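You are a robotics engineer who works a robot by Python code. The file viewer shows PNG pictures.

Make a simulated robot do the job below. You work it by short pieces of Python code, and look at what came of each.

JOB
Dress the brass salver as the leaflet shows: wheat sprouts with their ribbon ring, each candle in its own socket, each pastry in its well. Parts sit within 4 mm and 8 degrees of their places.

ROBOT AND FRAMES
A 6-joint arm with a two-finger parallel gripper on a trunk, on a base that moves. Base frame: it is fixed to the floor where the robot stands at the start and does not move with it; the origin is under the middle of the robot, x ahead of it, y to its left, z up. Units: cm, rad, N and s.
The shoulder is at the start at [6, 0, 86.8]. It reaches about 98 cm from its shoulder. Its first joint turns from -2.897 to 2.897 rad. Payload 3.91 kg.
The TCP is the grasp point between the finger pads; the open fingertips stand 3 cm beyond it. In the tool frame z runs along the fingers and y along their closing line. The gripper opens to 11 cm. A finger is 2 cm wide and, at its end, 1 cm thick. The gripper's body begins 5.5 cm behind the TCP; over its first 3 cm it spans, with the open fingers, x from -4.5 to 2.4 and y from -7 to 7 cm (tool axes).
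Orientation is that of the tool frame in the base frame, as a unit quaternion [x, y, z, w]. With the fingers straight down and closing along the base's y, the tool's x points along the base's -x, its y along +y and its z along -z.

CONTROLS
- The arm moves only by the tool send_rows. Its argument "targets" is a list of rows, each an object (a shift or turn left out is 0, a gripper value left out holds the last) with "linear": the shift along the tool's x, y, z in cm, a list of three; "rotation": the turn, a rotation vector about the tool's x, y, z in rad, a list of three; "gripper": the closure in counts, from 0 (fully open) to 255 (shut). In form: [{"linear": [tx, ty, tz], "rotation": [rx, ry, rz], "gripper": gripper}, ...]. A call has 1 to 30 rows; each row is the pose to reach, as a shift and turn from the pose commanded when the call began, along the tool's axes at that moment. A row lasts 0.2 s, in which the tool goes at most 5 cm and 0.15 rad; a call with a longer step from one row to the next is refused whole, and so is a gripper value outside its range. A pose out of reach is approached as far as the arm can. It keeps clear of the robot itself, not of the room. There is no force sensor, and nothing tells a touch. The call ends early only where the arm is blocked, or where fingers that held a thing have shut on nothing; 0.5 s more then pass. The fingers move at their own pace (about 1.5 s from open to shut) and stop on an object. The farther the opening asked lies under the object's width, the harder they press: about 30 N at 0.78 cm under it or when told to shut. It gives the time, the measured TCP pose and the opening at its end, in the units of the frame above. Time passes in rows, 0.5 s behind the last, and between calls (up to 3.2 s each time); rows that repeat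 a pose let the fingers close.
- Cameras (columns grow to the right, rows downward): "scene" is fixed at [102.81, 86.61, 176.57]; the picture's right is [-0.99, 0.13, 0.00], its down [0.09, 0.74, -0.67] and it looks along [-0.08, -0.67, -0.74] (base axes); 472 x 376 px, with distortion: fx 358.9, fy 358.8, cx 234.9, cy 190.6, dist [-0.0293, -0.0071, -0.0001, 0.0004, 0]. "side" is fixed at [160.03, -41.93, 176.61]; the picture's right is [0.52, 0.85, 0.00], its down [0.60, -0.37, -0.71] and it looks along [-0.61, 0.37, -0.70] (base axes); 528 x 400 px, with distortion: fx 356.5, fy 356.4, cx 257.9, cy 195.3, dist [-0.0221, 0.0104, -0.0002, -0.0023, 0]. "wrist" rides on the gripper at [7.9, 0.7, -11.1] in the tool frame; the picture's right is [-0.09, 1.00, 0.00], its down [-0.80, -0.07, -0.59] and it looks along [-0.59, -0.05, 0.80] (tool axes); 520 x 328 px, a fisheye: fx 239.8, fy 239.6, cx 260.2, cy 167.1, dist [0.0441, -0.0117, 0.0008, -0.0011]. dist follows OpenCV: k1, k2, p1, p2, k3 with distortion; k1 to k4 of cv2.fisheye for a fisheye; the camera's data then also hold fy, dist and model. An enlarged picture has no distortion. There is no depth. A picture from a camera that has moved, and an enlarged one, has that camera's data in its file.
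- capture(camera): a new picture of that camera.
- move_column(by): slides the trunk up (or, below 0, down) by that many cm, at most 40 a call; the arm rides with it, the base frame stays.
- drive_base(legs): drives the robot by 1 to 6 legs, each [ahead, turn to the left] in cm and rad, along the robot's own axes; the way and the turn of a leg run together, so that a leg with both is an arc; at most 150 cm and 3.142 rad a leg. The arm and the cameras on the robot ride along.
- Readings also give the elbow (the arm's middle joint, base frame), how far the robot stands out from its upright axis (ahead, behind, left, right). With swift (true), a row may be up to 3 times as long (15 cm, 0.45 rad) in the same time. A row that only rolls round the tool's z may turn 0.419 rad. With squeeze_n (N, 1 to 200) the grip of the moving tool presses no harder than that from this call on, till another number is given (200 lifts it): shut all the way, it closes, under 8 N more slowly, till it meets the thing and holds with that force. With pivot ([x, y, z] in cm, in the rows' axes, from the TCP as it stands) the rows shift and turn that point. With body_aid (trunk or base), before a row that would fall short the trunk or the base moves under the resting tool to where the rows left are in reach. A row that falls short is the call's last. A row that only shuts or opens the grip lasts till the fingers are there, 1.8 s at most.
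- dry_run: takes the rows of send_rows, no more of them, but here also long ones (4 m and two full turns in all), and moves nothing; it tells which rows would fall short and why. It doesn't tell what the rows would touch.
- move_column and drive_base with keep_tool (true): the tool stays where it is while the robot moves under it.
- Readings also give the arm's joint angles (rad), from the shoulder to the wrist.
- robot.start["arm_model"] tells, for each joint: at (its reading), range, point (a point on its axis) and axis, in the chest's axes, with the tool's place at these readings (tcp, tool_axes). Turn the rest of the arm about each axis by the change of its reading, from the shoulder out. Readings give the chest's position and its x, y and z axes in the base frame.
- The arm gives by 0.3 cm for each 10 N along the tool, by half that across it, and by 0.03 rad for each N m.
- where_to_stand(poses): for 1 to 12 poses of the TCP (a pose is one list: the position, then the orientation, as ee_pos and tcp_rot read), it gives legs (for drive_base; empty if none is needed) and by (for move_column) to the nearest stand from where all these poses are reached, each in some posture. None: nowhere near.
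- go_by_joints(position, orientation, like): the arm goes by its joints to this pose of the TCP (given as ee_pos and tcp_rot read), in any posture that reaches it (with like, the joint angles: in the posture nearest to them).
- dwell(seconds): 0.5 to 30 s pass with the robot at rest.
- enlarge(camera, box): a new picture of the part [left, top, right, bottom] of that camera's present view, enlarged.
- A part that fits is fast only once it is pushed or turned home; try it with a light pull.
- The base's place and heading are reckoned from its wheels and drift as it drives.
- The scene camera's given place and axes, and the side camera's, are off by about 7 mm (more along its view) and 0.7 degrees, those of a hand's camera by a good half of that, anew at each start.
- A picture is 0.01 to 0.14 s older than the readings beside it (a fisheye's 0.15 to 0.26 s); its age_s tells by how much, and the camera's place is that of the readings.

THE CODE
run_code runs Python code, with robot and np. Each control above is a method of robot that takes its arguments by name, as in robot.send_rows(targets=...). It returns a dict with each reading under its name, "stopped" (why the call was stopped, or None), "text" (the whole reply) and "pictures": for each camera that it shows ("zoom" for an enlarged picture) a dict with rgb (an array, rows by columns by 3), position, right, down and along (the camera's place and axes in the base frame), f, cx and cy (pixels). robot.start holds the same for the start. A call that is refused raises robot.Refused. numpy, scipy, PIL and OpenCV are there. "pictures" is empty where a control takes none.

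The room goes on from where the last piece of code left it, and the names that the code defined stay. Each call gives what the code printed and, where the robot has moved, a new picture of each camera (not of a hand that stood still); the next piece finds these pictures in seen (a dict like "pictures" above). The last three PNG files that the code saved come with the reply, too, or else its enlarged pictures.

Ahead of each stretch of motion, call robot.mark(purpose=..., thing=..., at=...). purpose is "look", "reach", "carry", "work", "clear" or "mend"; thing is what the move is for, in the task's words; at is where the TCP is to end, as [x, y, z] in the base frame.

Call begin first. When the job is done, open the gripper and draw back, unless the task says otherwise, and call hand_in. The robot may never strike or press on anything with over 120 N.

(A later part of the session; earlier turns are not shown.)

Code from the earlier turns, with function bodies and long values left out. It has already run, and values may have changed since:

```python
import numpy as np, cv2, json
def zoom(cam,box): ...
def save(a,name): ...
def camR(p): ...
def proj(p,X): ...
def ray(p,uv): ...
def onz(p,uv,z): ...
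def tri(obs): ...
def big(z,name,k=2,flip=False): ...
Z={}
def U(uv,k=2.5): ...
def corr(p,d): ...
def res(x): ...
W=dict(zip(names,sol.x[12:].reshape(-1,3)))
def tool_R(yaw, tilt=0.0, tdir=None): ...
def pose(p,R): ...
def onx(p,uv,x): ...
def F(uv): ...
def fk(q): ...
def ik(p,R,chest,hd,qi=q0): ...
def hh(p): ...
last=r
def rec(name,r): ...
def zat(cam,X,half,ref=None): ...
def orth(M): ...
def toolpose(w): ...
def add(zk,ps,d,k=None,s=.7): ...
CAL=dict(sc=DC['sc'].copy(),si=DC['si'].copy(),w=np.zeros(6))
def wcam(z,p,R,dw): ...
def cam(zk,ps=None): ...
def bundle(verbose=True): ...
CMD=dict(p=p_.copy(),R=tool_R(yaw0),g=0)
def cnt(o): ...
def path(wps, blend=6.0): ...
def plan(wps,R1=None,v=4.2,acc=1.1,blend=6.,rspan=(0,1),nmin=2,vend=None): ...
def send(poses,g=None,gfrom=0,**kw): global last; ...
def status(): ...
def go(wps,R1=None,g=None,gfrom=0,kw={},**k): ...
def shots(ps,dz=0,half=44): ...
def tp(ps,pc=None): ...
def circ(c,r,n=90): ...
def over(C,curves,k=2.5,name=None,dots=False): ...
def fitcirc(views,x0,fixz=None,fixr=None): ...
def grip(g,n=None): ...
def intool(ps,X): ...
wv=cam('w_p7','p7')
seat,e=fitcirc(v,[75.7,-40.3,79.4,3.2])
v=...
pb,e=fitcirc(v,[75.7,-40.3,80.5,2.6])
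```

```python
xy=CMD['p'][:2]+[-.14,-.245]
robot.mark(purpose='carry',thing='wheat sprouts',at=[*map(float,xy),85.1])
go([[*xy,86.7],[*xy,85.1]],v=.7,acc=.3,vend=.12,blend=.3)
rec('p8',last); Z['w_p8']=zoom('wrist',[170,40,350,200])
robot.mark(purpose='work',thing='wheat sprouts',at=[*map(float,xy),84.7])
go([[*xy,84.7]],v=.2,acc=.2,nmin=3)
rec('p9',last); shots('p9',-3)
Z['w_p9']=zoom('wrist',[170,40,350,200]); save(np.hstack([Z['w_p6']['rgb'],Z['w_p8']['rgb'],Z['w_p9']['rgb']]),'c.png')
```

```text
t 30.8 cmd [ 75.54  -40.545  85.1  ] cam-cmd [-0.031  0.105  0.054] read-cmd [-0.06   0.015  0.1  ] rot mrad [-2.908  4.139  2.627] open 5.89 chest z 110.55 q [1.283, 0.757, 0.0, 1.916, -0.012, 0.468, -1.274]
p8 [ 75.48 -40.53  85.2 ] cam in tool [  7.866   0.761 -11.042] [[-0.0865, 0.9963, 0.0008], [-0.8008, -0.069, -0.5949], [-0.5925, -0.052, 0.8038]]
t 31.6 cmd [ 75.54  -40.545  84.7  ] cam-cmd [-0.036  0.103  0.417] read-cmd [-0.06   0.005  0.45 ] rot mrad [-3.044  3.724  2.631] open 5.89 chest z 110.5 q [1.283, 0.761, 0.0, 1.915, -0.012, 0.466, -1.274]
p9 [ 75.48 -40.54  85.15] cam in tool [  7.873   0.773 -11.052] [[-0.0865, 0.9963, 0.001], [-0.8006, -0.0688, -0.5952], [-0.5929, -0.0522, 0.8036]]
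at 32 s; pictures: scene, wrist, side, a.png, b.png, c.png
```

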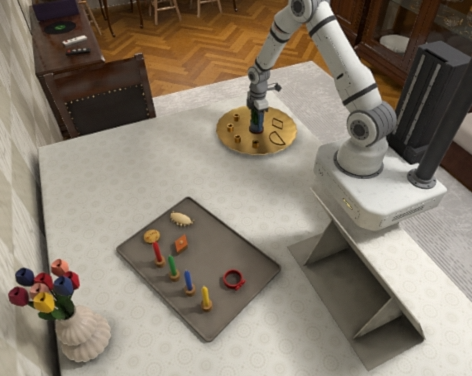

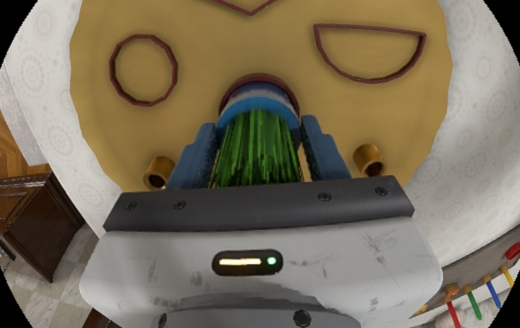

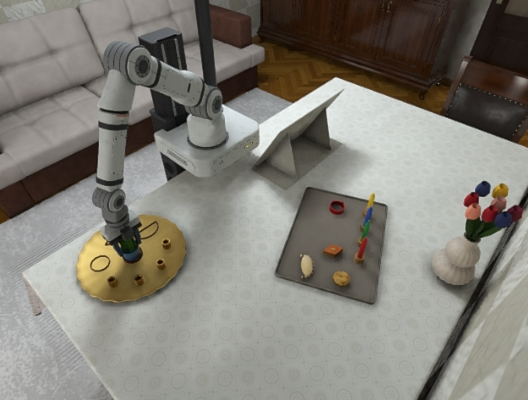

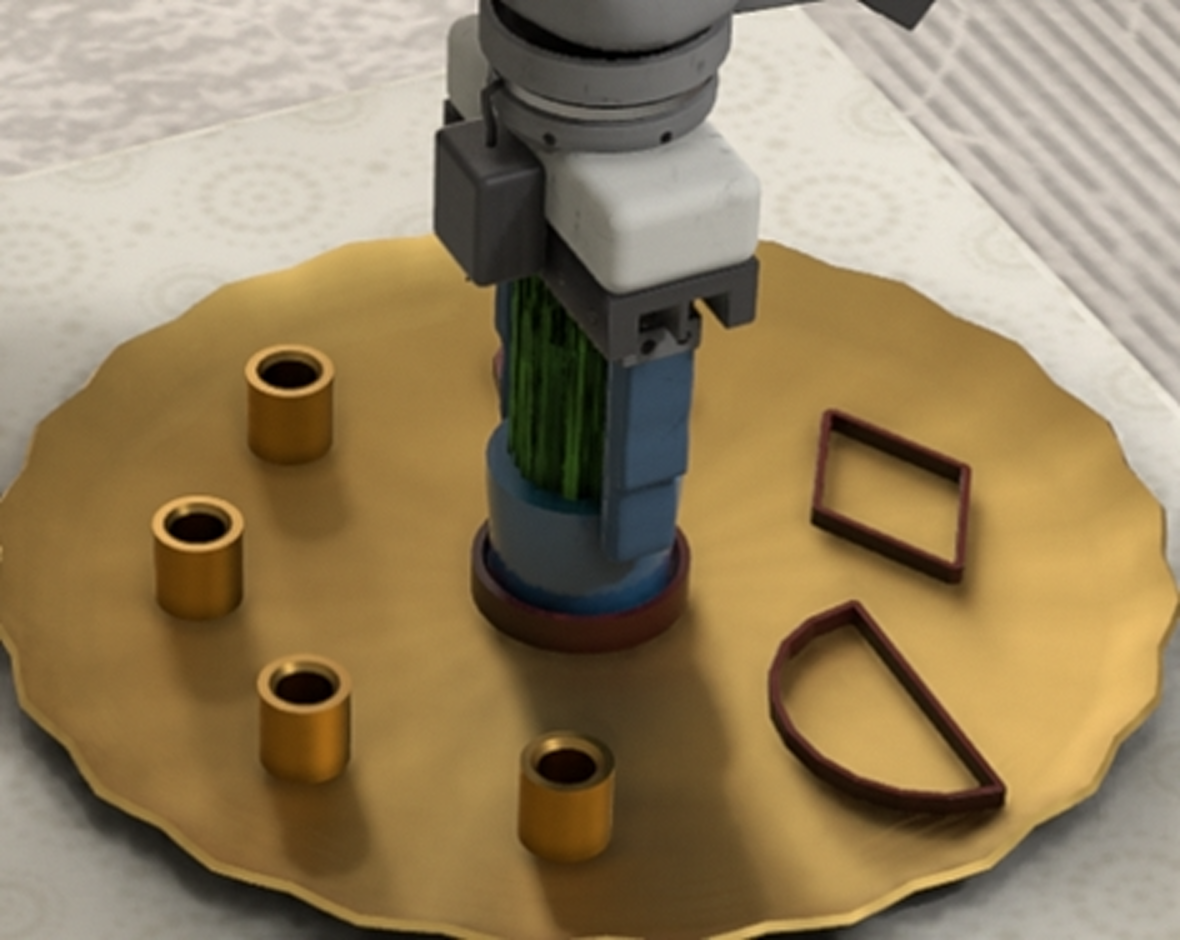

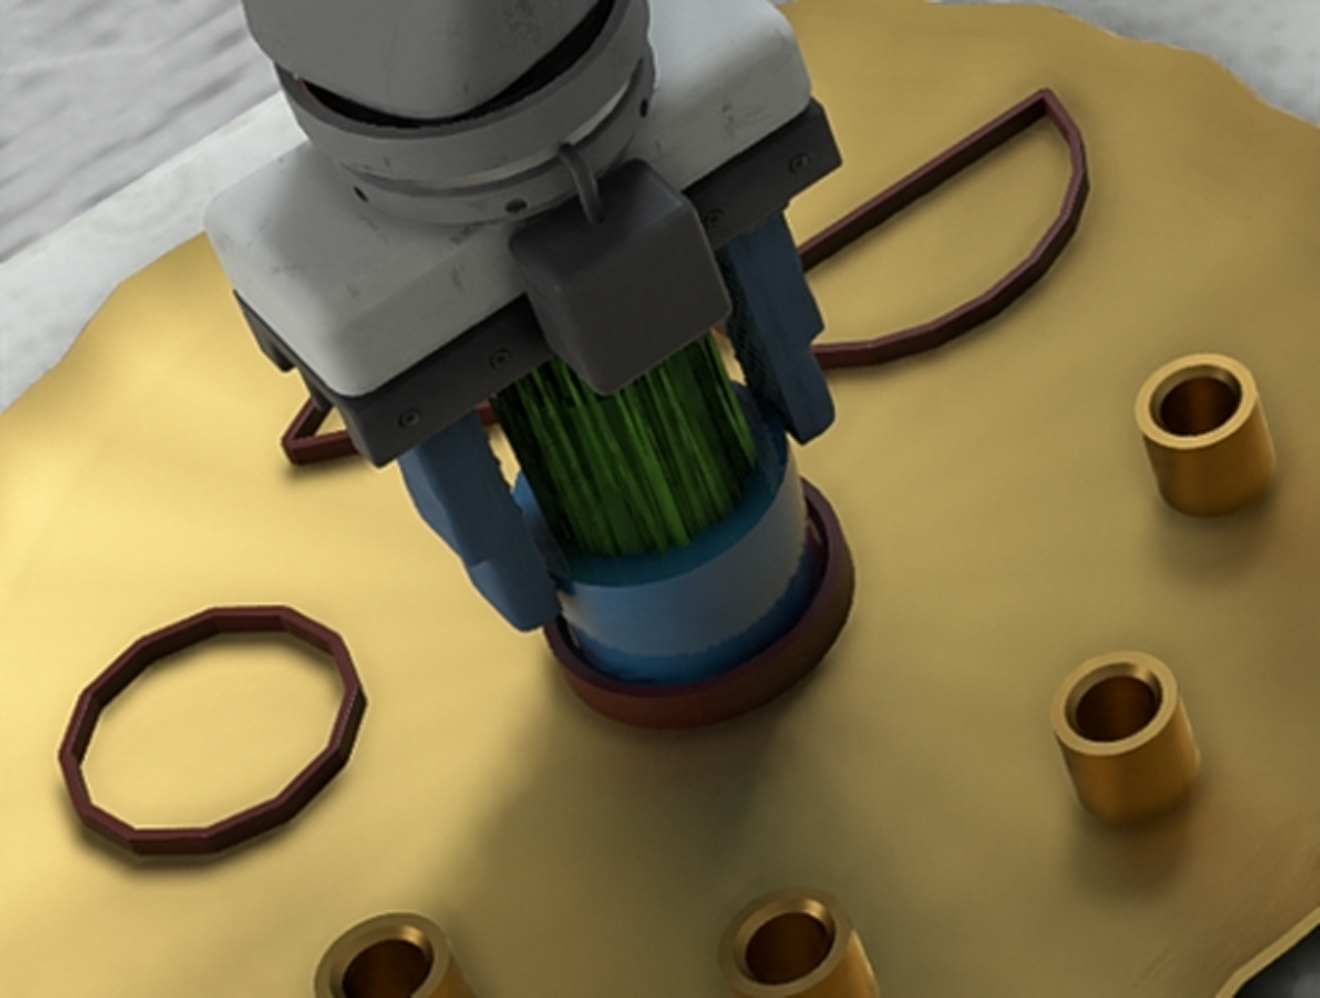

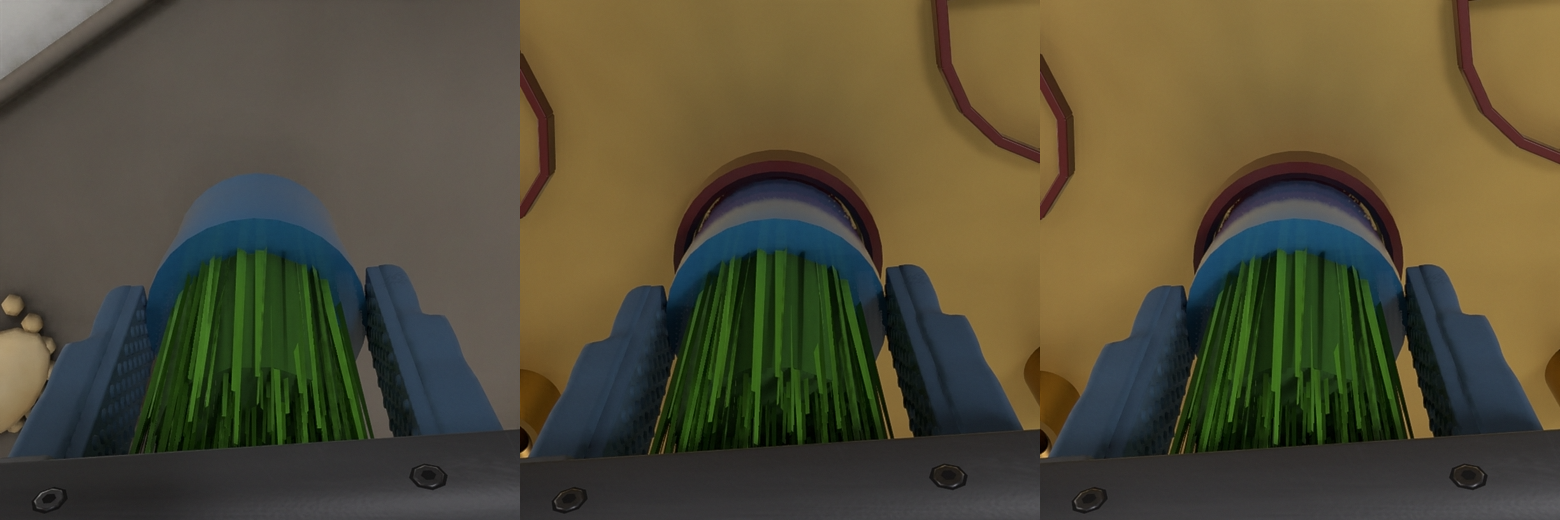

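```python
def flow(a,b,pts,win=31):
    ga,gb=[cv2.cvtColor(np.ascontiguousarray(x['rgb']),cv2.COLOR_RGB2GRAY) for x in (a,b)]
    gb=np.clip(gb*(ga.mean()/gb.mean()),0,255).astype(np.uint8)
    p=np.array(pts,np.float32).reshape(-1,1,2); q,st,_=cv2.calcOpticalFlowPyrLK(ga,gb,p,None,winSize=(win,win),maxLevel=2)
    return (q-p)[:,0]
SB=[86,216,178,296]
s0=zoom('side',SB)
robot.mark(purpose='work',thing='wheat sprouts',at=[*map(float,xy),85.4])
go([[*xy,85.4]],v=.3,acc=.2,nmin=3)
Z['w_p10']=zoom('wrist',[170,40,350,200]); s1=zoom('side',SB)
print('wrist: salver',flow(Z['w_p9'],Z['w_p10'],[(25,115),(25,170),(445,105),(475,135)]),'pot',flow(Z['w_p9'],Z['w_p10'],[(250,250),(210,260),(310,270)]))
pts=[U(p) for p in [(405,790),(741,768),(1014,570),(1081,319)]]
print('side sockets',flow(s0,s1,pts),'since start',flow(Z['si_sal'],s1,pts))
save(np.hstack([Z['w_p9']['rgb'],Z['w_p10']['rgb']]),'c.png')
```

```text
t 32.9 cmd [ 75.54  -40.545  85.4  ] cam-cmd [-0.059  0.034  0.103] read-cmd [-0.15   0.005  0.06 ] rot mrad [-1.698  3.108  2.068] open 5.89 chest z 110.48 q [1.283, 0.752, 0.0, 1.916, -0.012, 0.473, -1.274]
wrist: salver [[ 3.758 -2.777]
 [ 3.599 -3.453]
 [-2.615 -2.78 ]
 [-3.162 -3.318]] pot [[-0.044  0.047]
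 [-0.062 -0.05 ]
 [-0.06   0.061]]
side sockets [[-0.008 -0.008]
 [ 0.01  -0.006]
 [ 0.004 -0.008]
 [ 0.006 -0.012]] since start [[ 0.046  0.163]
 [-0.051  0.322]
 [ 0.024  0.121]
 [ 0.067  0.032]]
at 33 s; pictures: scene, wrist, side, c.png
```

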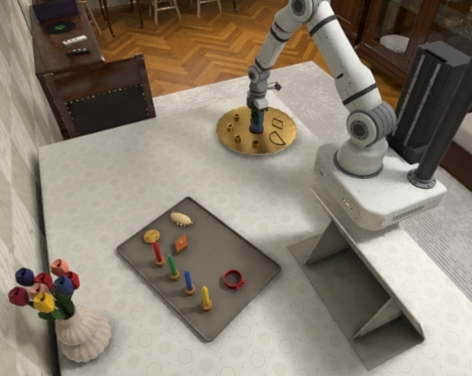

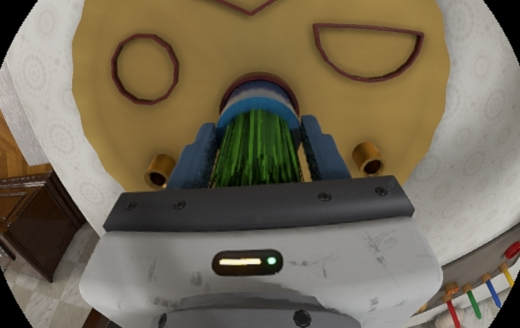

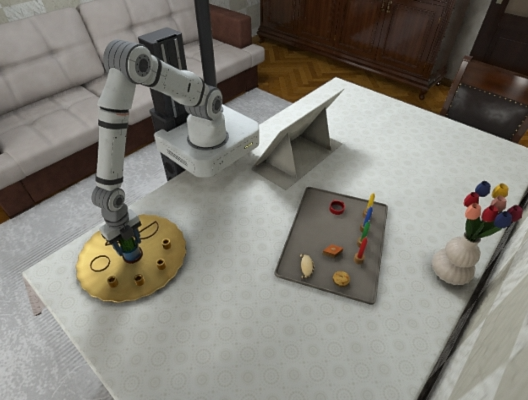

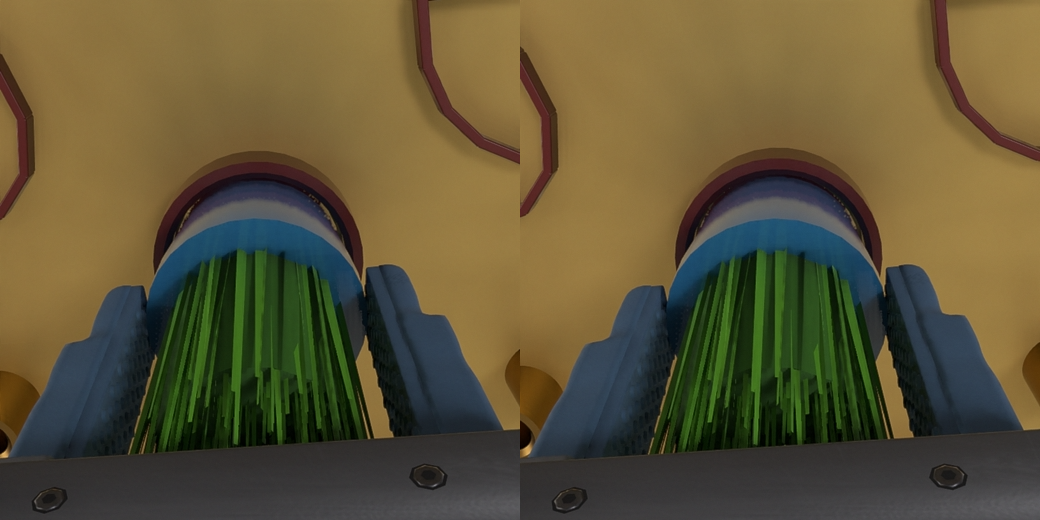

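```python
WP=[(25,115),(25,170),(445,105),(475,135)]; PP=[(250,250),(210,260),(310,270)]
print('p8->p9',flow(Z['w_p8'],Z['w_p9'],WP).ravel(),flow(Z['w_p8'],Z['w_p9'],PP).mean(0))
robot.mark(purpose='work',thing='wheat sprouts',at=[*map(float,xy),85.1])
def zrows(zs,xy): return [(np.array([xy[0],xy[1],z],float),CMD['R']) for z in zs]
send(zrows([85.9,86.6,87.1,87.2,86.8,86.1,85.5,85.1,84.8,84.5,84.25,84.2],xy),squeeze_n=14)
Z['w_p11']=zoom('wrist',[170,40,350,200])
print('p9->p11',flow(Z['w_p9'],Z['w_p11'],WP).ravel(),flow(Z['w_p9'],Z['w_p11'],PP).mean(0))
if not last['stopped']:
    send(zrows([84.7,85.05,85.15],xy))
    Z['w_p12']=zoom('wrist',[170,40,350,200])
    print('p11->p12',flow(Z['w_p11'],Z['w_p12'],WP).ravel(),flow(Z['w_p11'],Z['w_p12'],PP).mean(0))
    save(np.hstack([Z['w_p11']['rgb'],Z['w_p12']['rgb']]),'c.png')
```

```text
p8->p9 [-0.707  1.092 -0.693  1.193  1.215  1.007  1.447  1.225] [0.003 0.02 ]
t 35.3 cmd [ 75.54  -40.545  84.2  ] cam-cmd [ 0.015 -0.119  0.754] read-cmd [-0.07  -0.085  0.91 ] rot mrad [-2.56   2.818  1.623] open 5.86 chest z 110.45 q [1.285, 0.764, 0.0, 1.909, -0.01, 0.468, -1.276]
p9->p11 [ 2.03   0.118  1.899  0.047  2.47   0.303  2.207 -0.023] [0.016 0.028]
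t 36.0 cmd [ 75.54  -40.545  85.15 ] cam-cmd [ 0.026 -0.125 -0.182] read-cmd [-0.07  -0.085 -0.03 ] rot mrad [-2.041  3.696  1.488] open 5.86 chest z 110.6 q [1.285, 0.759, 0.0, 1.915, -0.012, 0.468, -1.274]
p11->p12 [ 0.276 -0.277  0.278 -0.151  0.384 -0.167  0.517 -0.057] [-0.091  0.054]
at 36 s; pictures: scene, wrist, side, c.png
```

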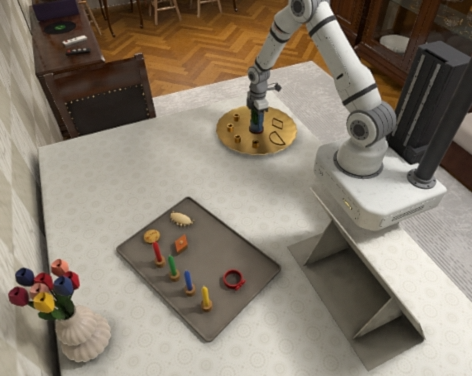

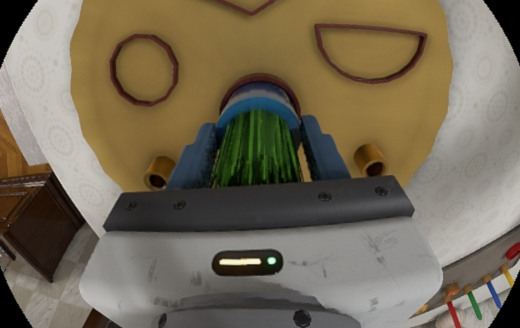

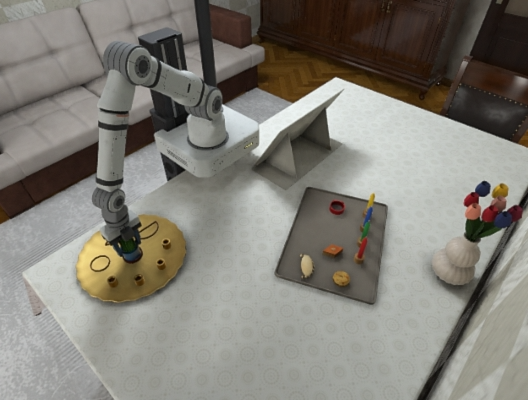

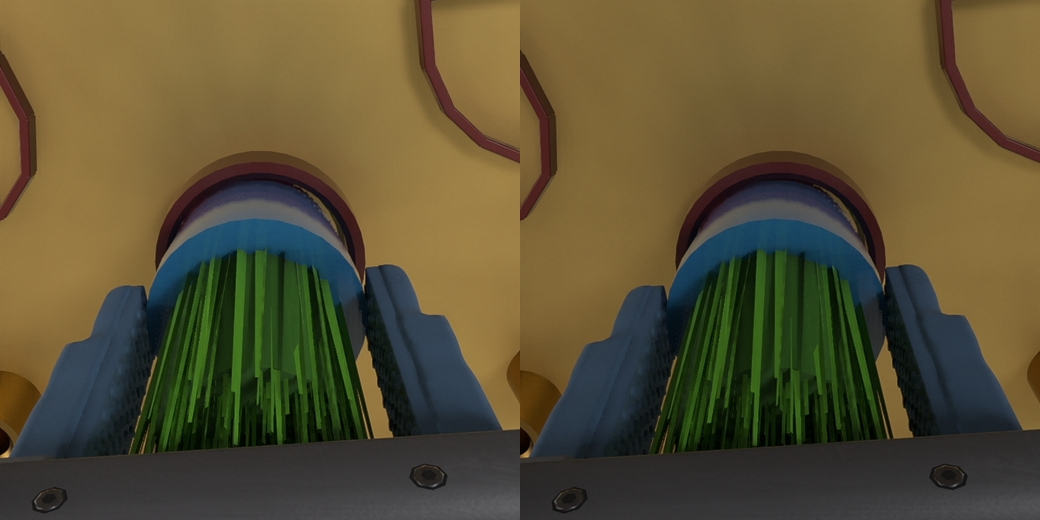

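```python
Z['w_p13']=zoom('wrist',[170,40,350,200])
print('p11->p13',flow(Z['w_p11'],Z['w_p13'],WP).ravel(),flow(Z['w_p11'],Z['w_p13'],PP).mean(0))
r=robot.capture(camera='wrist'); print(r['text'], toolpose(r['pictures']['wrist'])[0])
s1=zoom('side',SB); print(flow(Z['si_sal'],s1,pts).ravel())
```

```text
p11->p13 [ 0.262 -0.309  0.271 -0.141  0.378 -0.175  0.566 -0.009] [-0.094  0.063]
taken [ 75.566 -40.67   84.968]
[ 0.026  0.185 -0.052  0.32   0.02   0.129  0.062  0.035]
at 36 s; pictures: 131_zoom.png, 133_zoom.png
```

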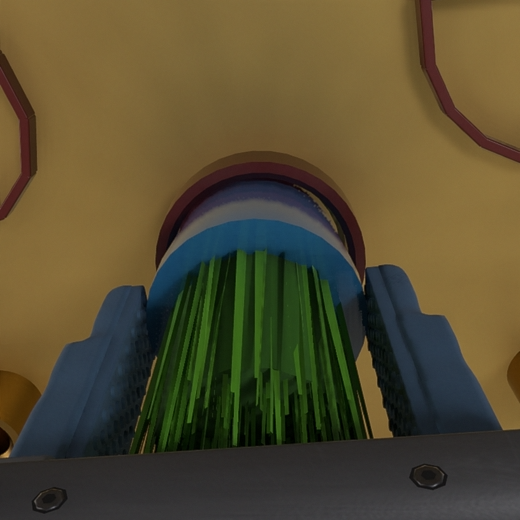

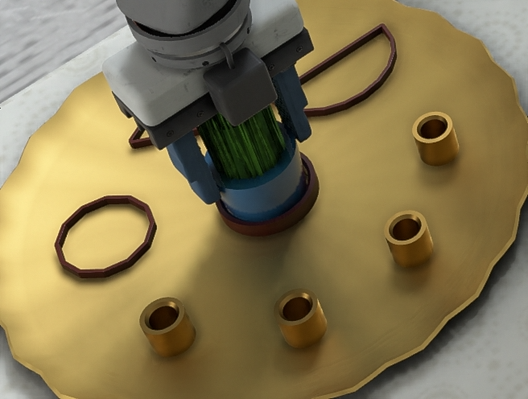

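```python
e1=tri([(cam('sc_t2'),U((716,749))),(cam('w_p2','p2'),U((938,506),2)),(cam('w_p1_t2','p1'),U((826,440),2))]); e2=tri([(cam('sc_t2'),U((595,883))),(cam('w_p2','p2'),U((979,634),2)),(cam('w_p1_t2','p1'),U((886,615),2))])
kn=tri([(cam('sc_t2'),U((661,816))),(cam('w_p2','p2'),U((966,572),2)),(cam('w_p1_t2','p1'),U((866,530),2))])
print(e1,e2,kn)
v=[(cam('sc_t2'),U([(447,724),(684,720),(566,616),(565,828),(481,648),(650,796),(483,798),(648,646)])),(cam('si_t2'),U([(492,312),(715,325),(595,240),(612,398)])),(cam('w_p2','p2'),U([(885,536),(968,600),(778,640),(815,570),(940,670)],2))]
rg,e=fitcirc(v,[95,31,80.2,2.8]); print('ring top',rg,e)
v=[(cam('sc_t2'),U([(462,724),(669,720),(566,629),(565,815)])),(cam('si_t2'),U([(506,313),(701,324),(596,250),(611,389)])),(cam('w_p2','p2'),U([(885,549),(957,600),(791,636)],2))]
print('ring inner',fitcirc(v,[95,31,80.2,2.5]))
d=e2[0]-e1[0]; print('bow from ends',np.degrees(np.arctan2(d[1],d[0]))+90); d=(e1[0]+e2[0])/2-rg[:3]; print('from mid',np.degrees(np.arctan2(d[1],d[0])),np.linalg.norm(d[:2])); d=kn[0]-rg[:3]; print('from knot',np.degrees(np.arctan2(d[1],d[0])))
def ang(a,b): d=np.array(b)-np.array(a); return np.degrees(np.arctan2(d[1],d[0]))
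print('salver',ang(W['sG'],W['sB'])-90,ang(W['sY'],W['sR'])-90,ang(W['wD1'],W['wD2'])-90,ang(W['wd1'],W['wd3'])-90)
over(cam('sc_t2'),[circ(rg[:3],rg[3]),circ([rg[0],rg[1],78.25],rg[3])],name='a.png');
```

```text
(array([91.847, 32.33 , 79.28 ]), array([0.033, 0.099, 0.129])) (array([95.246, 35.31 , 79.213]), array([0.043, 0.14 , 0.114])) (array([93.458, 33.935, 79.408]), array([0.015, 0.122, 0.112]))
ring top [95.393 31.543 80.214  2.792] 0.19718549280468212
ring inner (array([95.425, 31.566, 80.26 ,  2.461]), np.float64(0.12165472315257686))
bow from ends 131.24045456955233
from mid 129.0405608560394 2.9314341835459277
from knot 128.97204451953476
salver 14.74242740158276 14.711511048283 14.636726418628356 14.497089068112416
at 36 s; pictures: a.png
```

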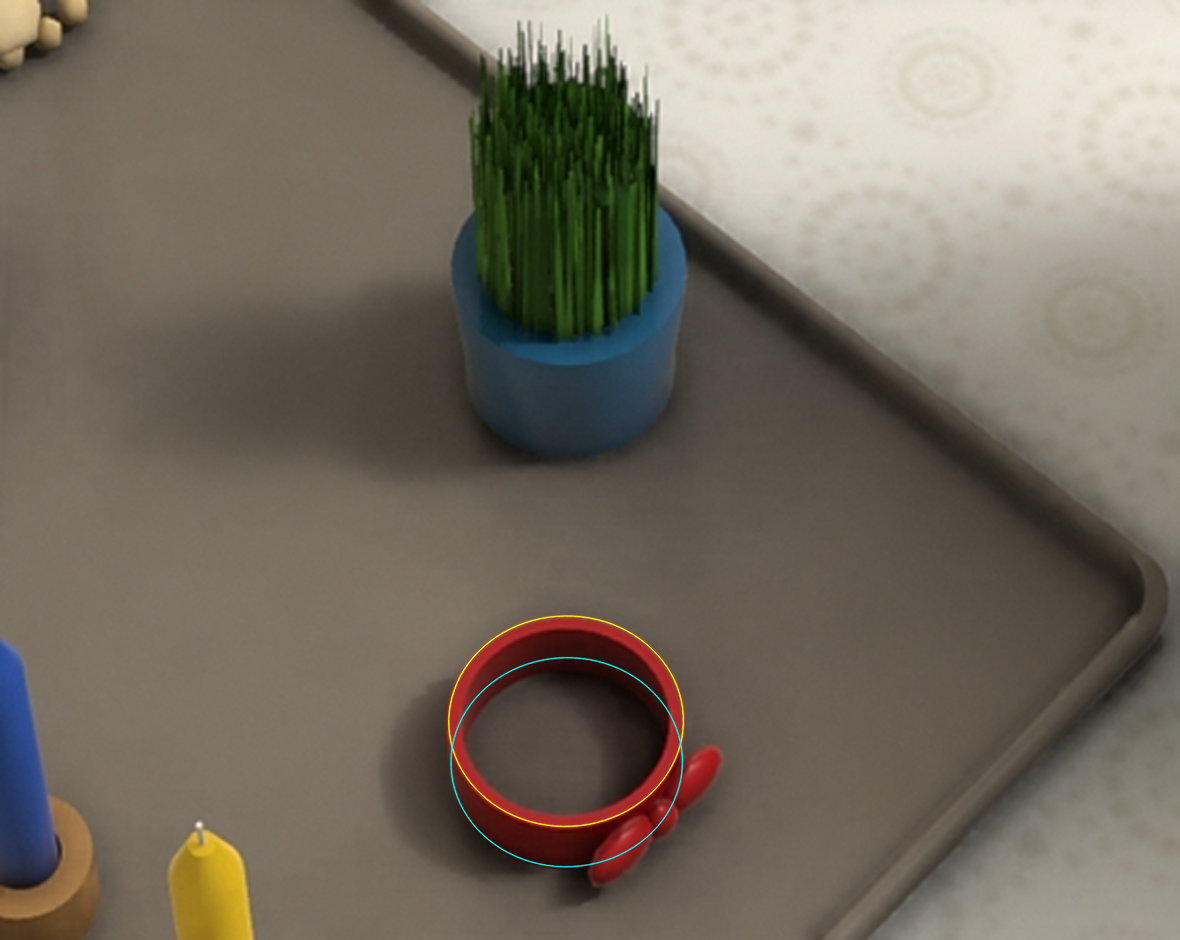

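```python
robot.mark(purpose='clear',thing='wheat sprouts',at=[*map(float,xy),96.0])
send([(CMD['p'],CMD['R'])],cnt(8.2))
RING=np.array([95.40,31.58]); YR=np.radians(-50)
ps=plan([[*xy,98.5],[*RING,94],[*RING,81.75]],tool_R(YR),v=4.6,acc=1.1,vend=.45,blend=[4,7],rspan=(.13,.8))
k=next(i for i,(p,_) in enumerate(ps) if p[2]>95)
robot.mark(purpose='reach',thing='ribbon ring',at=[*map(float,RING),81.75])
print(len(ps)); send(ps)
rec('r1',last); shots('r1',0)
Z['w_r1']=zoom('wrist',[170,40,350,200]); big(Z['w_r1'],'c.png',2)
```

```text
t 36.8 cmd [ 75.54  -40.545  85.15 ] cam-cmd [-0.03   0.029  0.072] read-cmd [-0.07  -0.025 -0.05 ] rot mrad [-1.035  3.467  0.49 ] open 8.14 chest z 110.63 q [1.285, 0.759, 0.0, 1.915, -0.012, 0.468, -1.274]
28
t 42.8 cmd [95.4  31.58 81.75] cam-cmd [ 0.072  0.044 -0.005] read-cmd [-0.01  0.09  0.14] rot mrad [-2.17  -2.382  2.082] open 8.14 chest z 110.63 q [-0.295, 0.89, 0.0, 1.738, -0.005, 0.511, 1.44]
r1 [95.39 31.67 81.89] cam in tool [  7.819   0.714 -10.952] [[-0.089, 0.996, -0.001], [-0.8012, -0.0722, -0.594], [-0.5917, -0.052, 0.8044]]
at 43 s; pictures: scene, wrist, side, a.png, b.png, c.png
```

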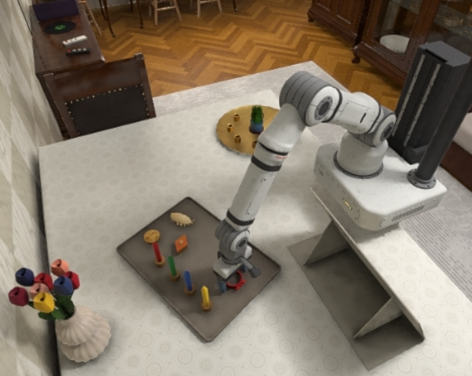

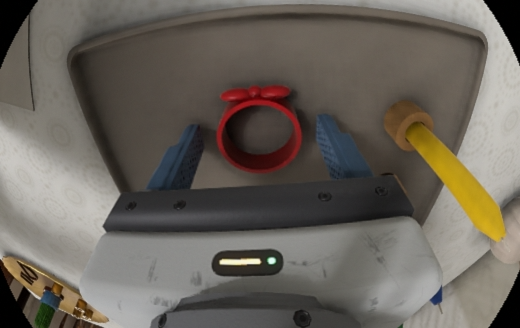

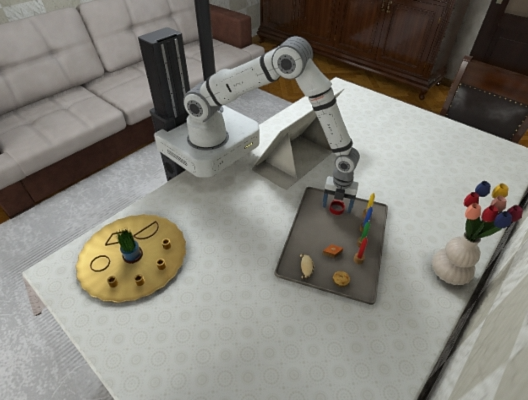

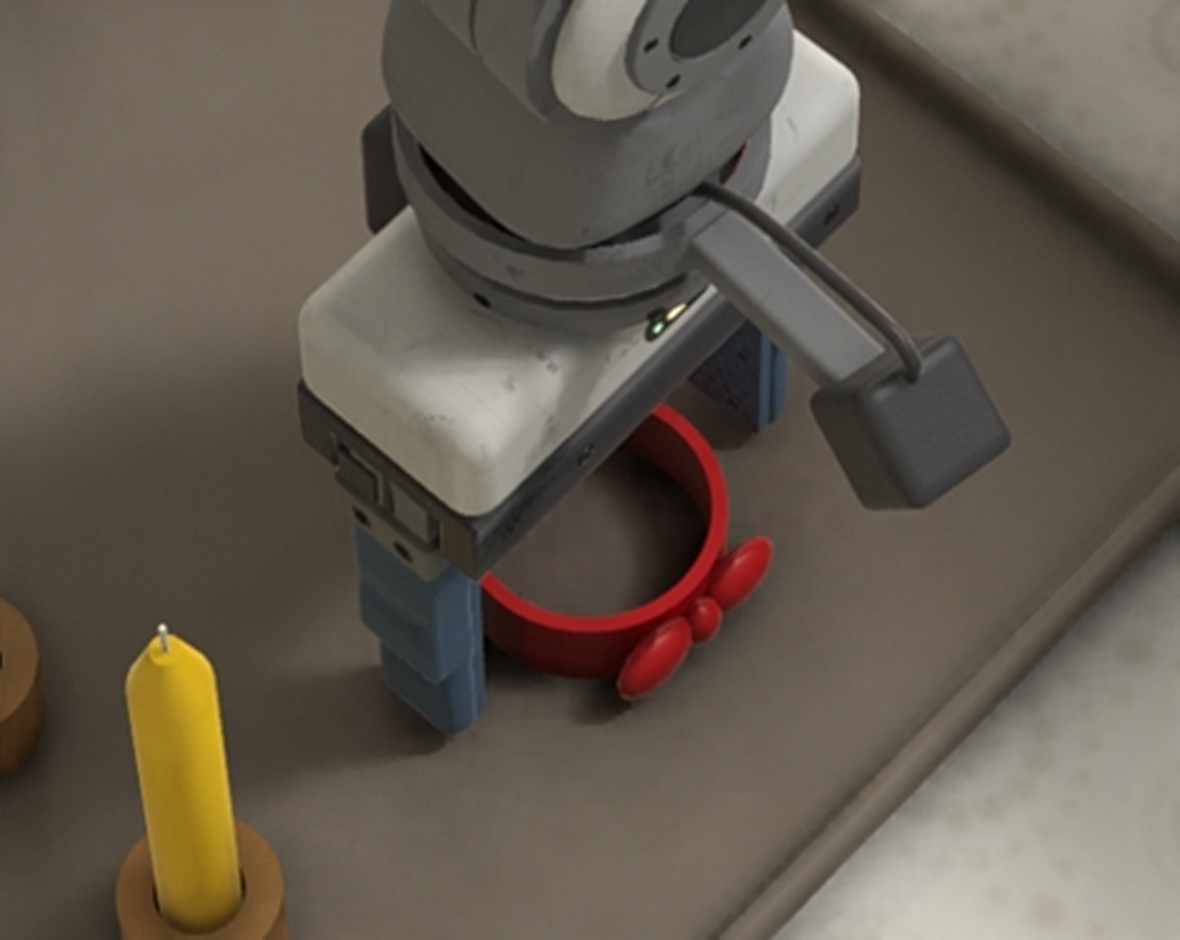

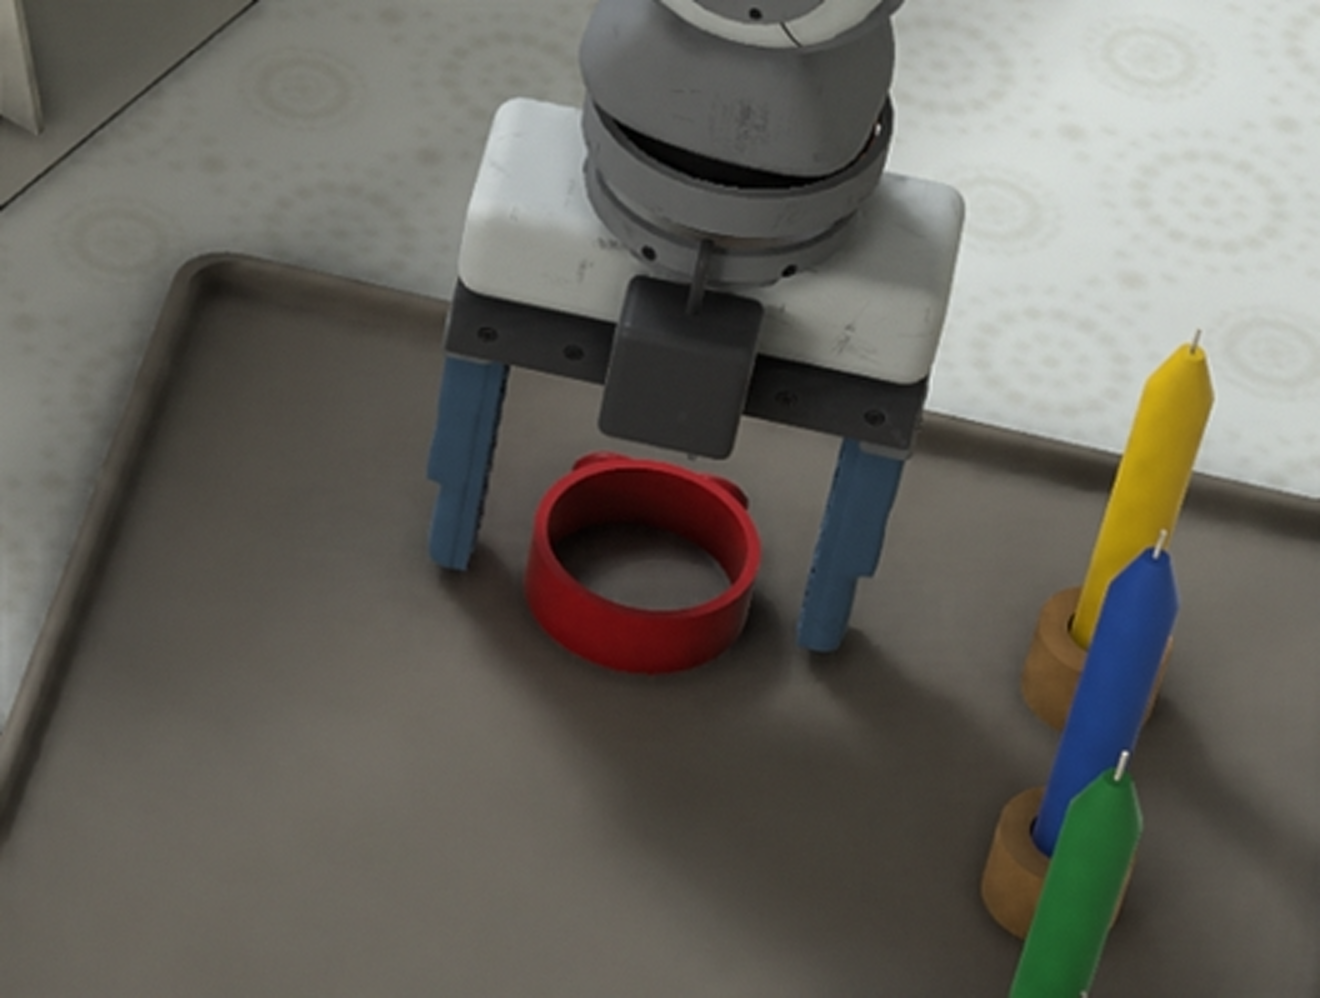

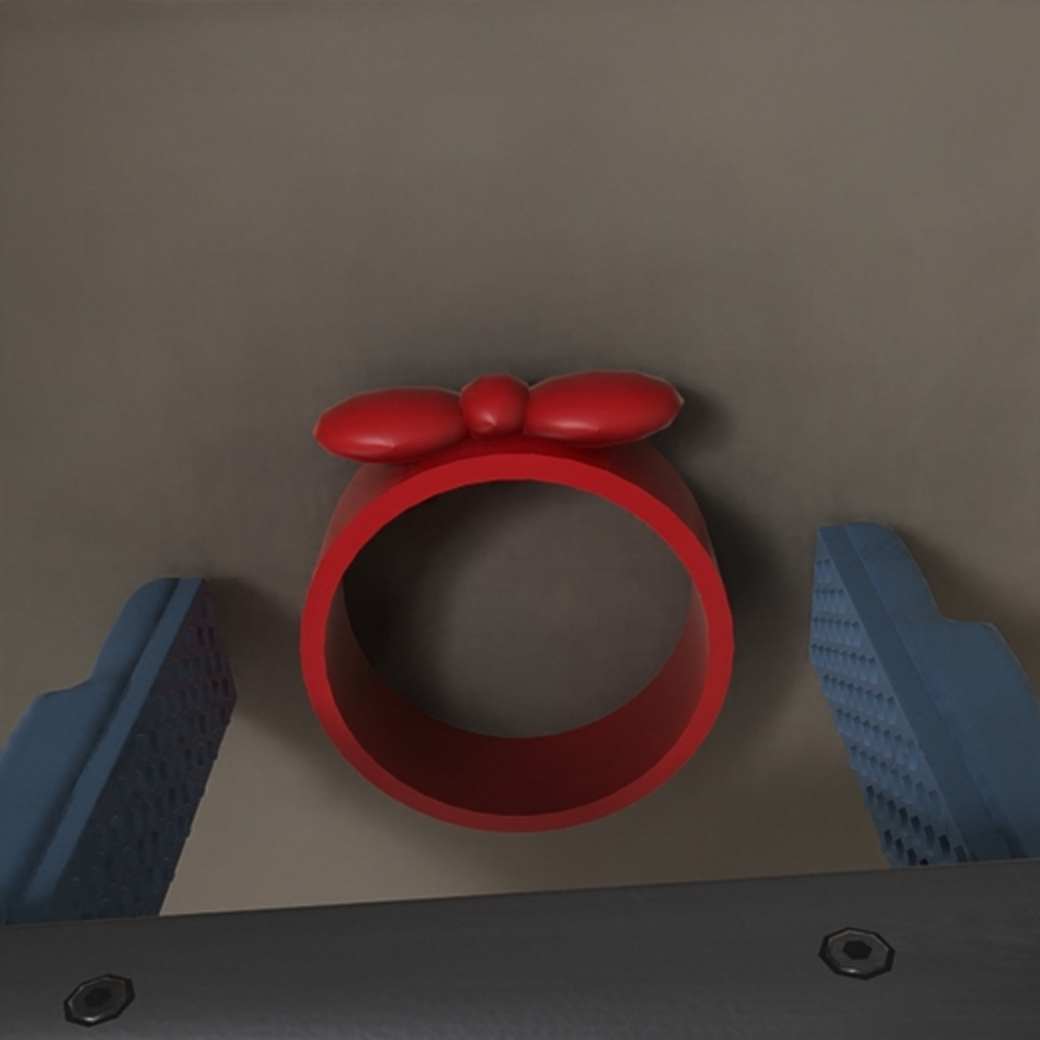

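```python
add('sc_r1','r1',{'Tcpf':(361,517),'Tcpr':(403,550),'Tscr2r':(585,455),'Tmr':(757,432)})
add('si_r1','r1',{'Tscr1':(873,417),'Tscr2':(785,398),'Tscr3':(573,352),'Tscr4':(487,334)})
Z['w_r1_Y']=zoom('wrist',[380,95,515,245])
bundle(False)
grip(cnt(5.05),7)
rec('r2',last); Z['w_r2']=zoom('wrist',[170,40,350,200]); big(Z['w_r2'],'c.png',2)
Z['sc_pot3']=zat('scene',[75.5,-40.5,84],40); Z['si_pot3']=zat('side',[75.5,-40.5,84],44)
c=W['cen']; print(c)
cur=[circ([c[0],c[1],83.05],2.92),circ([c[0],c[1],79.3],3.29),circ([c[0],c[1],90],2.2)]
over(cam('sc_pot3'),cur,name='a.png'); over(cam('si_pot3'),cur,name='b.png');
```

```text
cost 68.34086098393608 296
t 45.2 cmd [95.4  31.58 81.75] cam-cmd [ 0.099  0.09  -0.048] read-cmd [0.02 0.13 0.09] rot mrad [-2.663 -1.087  2.367] open 5.54 chest z 110.63 q [-0.295, 0.892, 0.0, 1.735, -0.005, 0.515, 1.44]
r2 [95.42 31.71 81.84] cam in tool [  7.84    0.719 -10.948] [[-0.0888, 0.996, -0.0007], [-0.8004, -0.0716, -0.5951], [-0.5928, -0.0522, 0.8036]]
[ 75.536 -40.459  79.274]
at 45 s; pictures: scene, wrist, side, c.png, a.png, b.png
```

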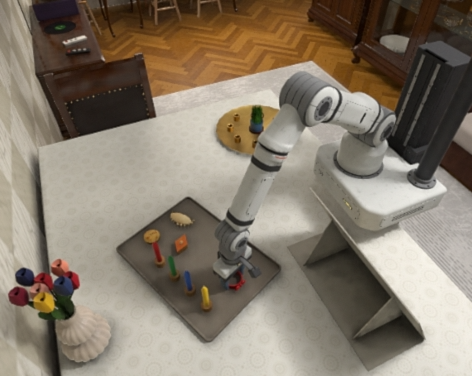

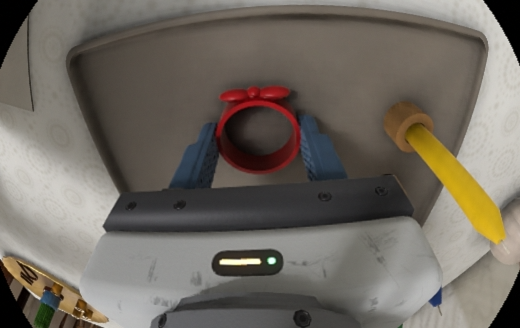

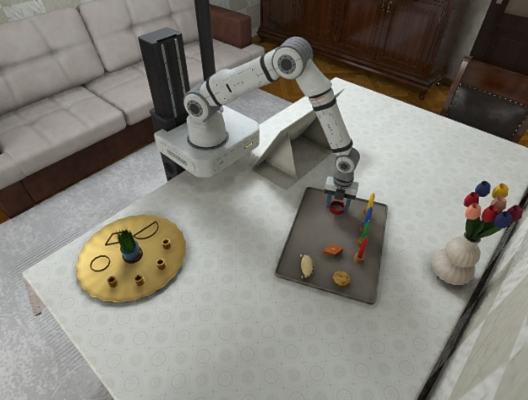

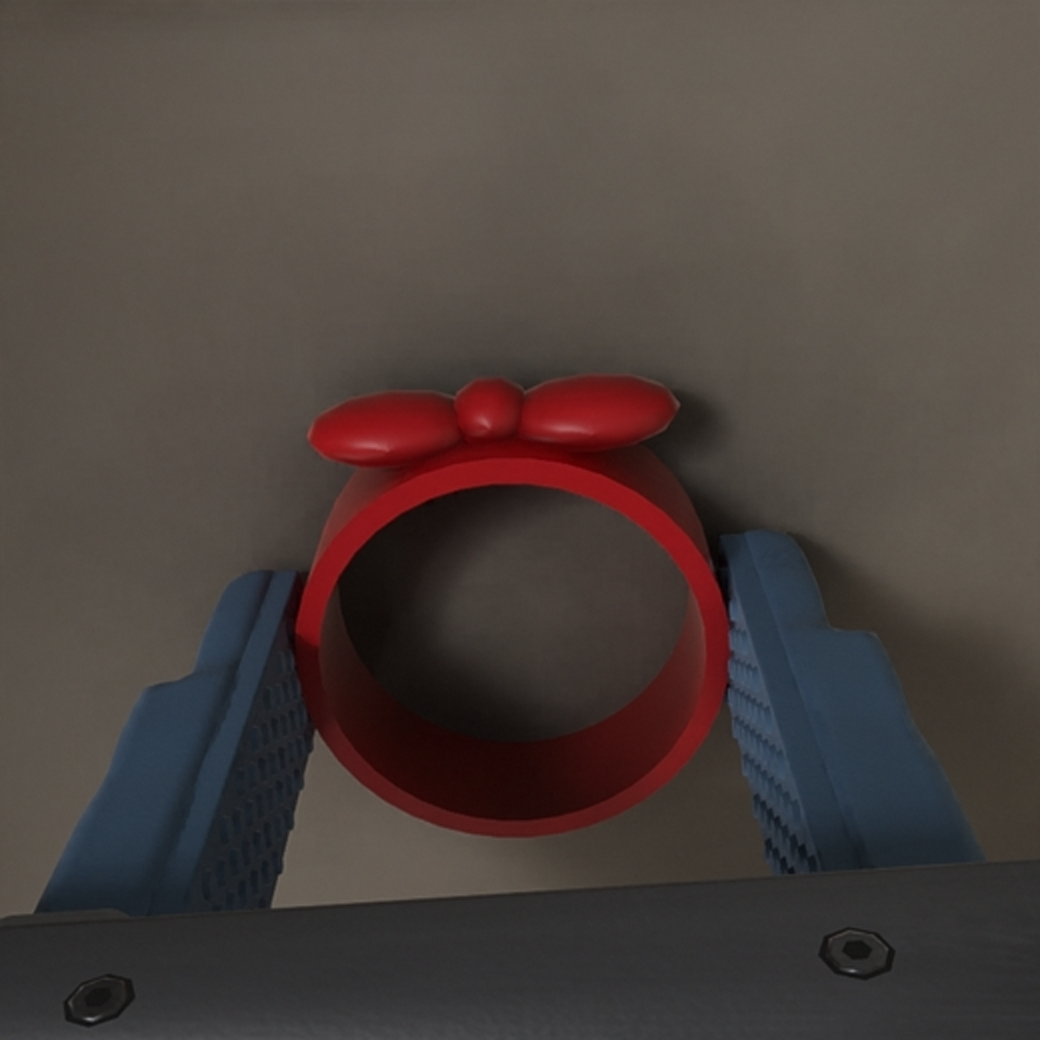

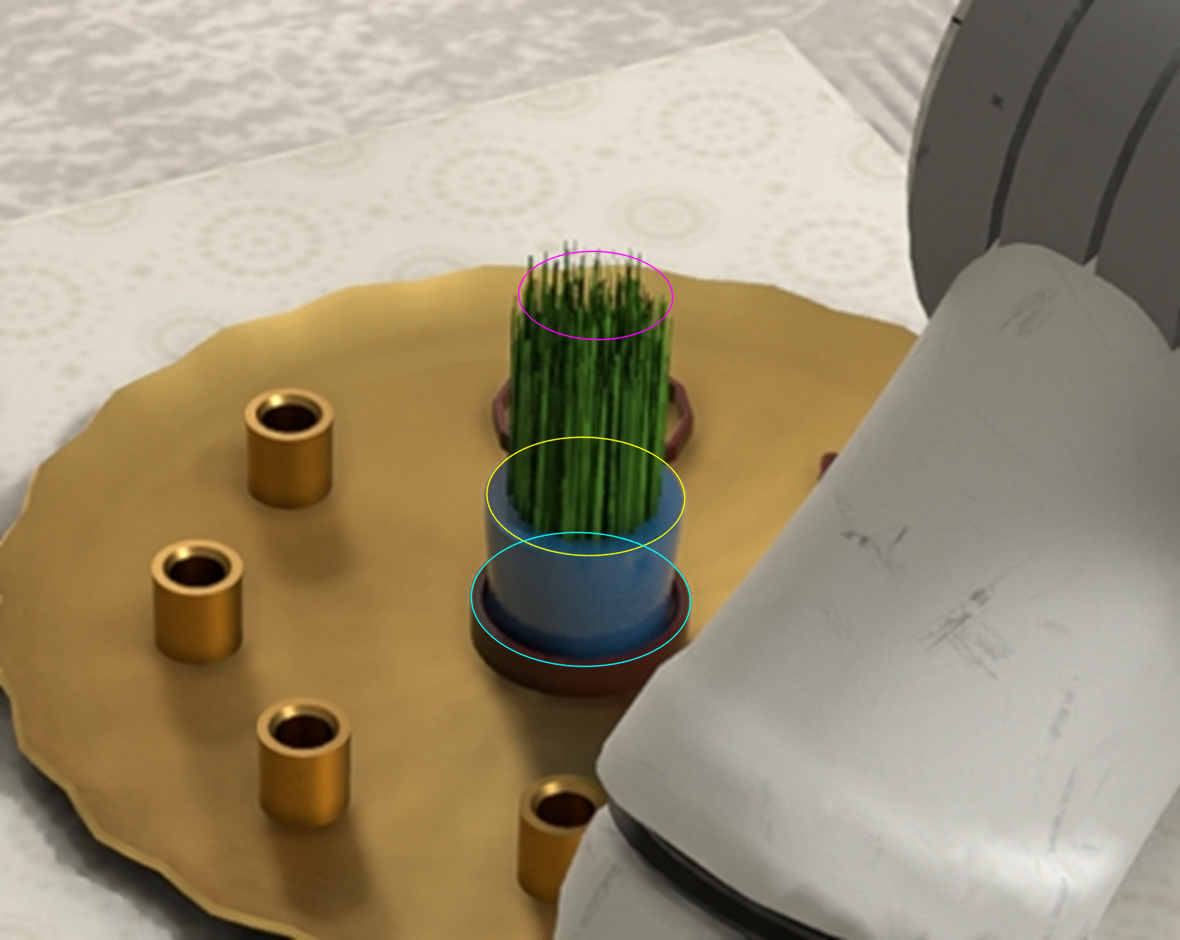

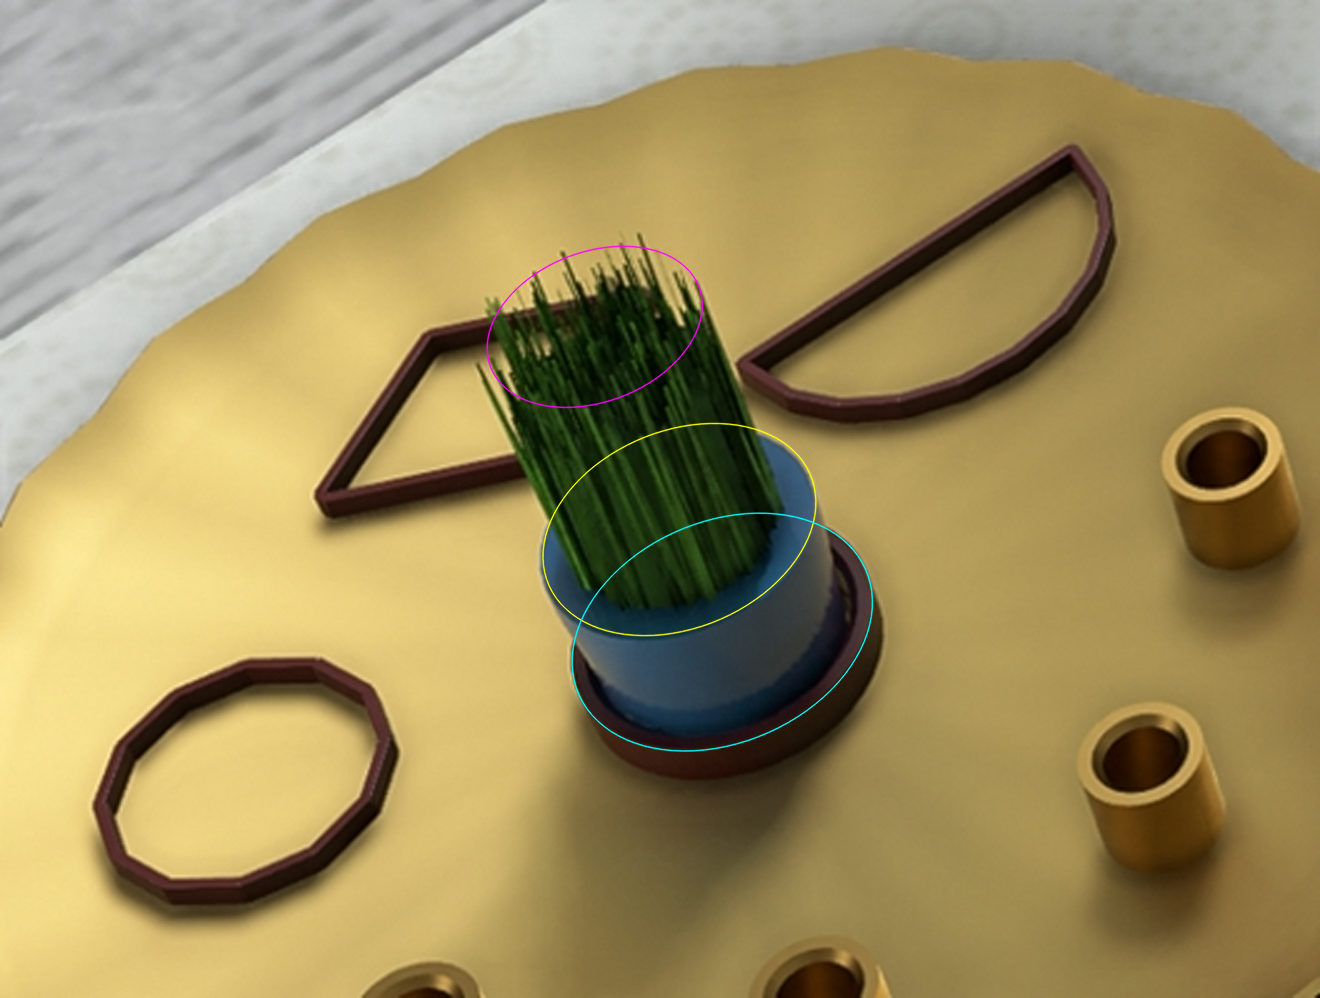

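```python
def tcam(z): return wcam(z,np.zeros(3),np.eye(3),CAL['w'])
C=tcam(Z['w_r2'])
outer=U([(296,645),(729,640),(510,457),(514,837),(345,528),(670,515),(360,778),(665,778)],2)
x,e=fitcirc([(C,outer)],[0,0,1.5,2.78],fixr=2.78); print('ring in tool',x,e)
b=onz(C,U([(307,435),(680,404),(489,410)],2),x[2]+1.0); print(b)
bw=CMD['R'].apply(b[1]-b[0]); bow=np.degrees(np.arctan2(bw[1],bw[0]))+90; print('bow now',bow)
YP=YR+np.radians(194.65-bow); print(np.degrees(YP))
RT=x[:3].copy(); PT=np.array([75.56,-40.52])
xy=PT-tool_R(YP).apply(RT)[:2]+[.03,-.03]
robot.mark(purpose='carry',thing='ribbon ring',at=[*map(float,xy),86.6])
go([[*RING,94],[*xy,99],[*xy,94.9]],tool_R(YP),v=4.5,acc=.9,vend=.5,blend=[7,3.5],rspan=(.1,.88))
rec('r3',last); shots('r3',-6)
Z['w_r3']=zoom('wrist',[170,40,350,200]); big(Z['w_r3'],'c.png',2)
```

```text
ring in tool [0.073 0.003 1.515 2.78 ] 0.03618913295783388
[[ 2.961 -2.278  2.515]
 [ 2.947  2.288  2.515]
 [ 3.074 -0.019  2.515]]
bow now 129.8287402074231
14.821259792576916
t 50.9 cmd [ 75.661 -40.534  94.9  ] cam-cmd [-0.131 -0.164  0.039] read-cmd [-0.081  0.004  0.03 ] rot mrad [0.288 0.209 3.05 ] open 5.53 chest z 110.63 q [1.285, 0.565, 0.0, 1.915, 0.0, 0.663, -1.276]
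r3 [ 75.58 -40.53  94.93] cam in tool [  7.966   0.556 -11.127] [[-0.0883, 0.9961, 0.002], [-0.803, -0.0699, -0.5919], [-0.5895, -0.0538, 0.806]]
at 51 s; pictures: scene, wrist, side, a.png, b.png, c.png
```

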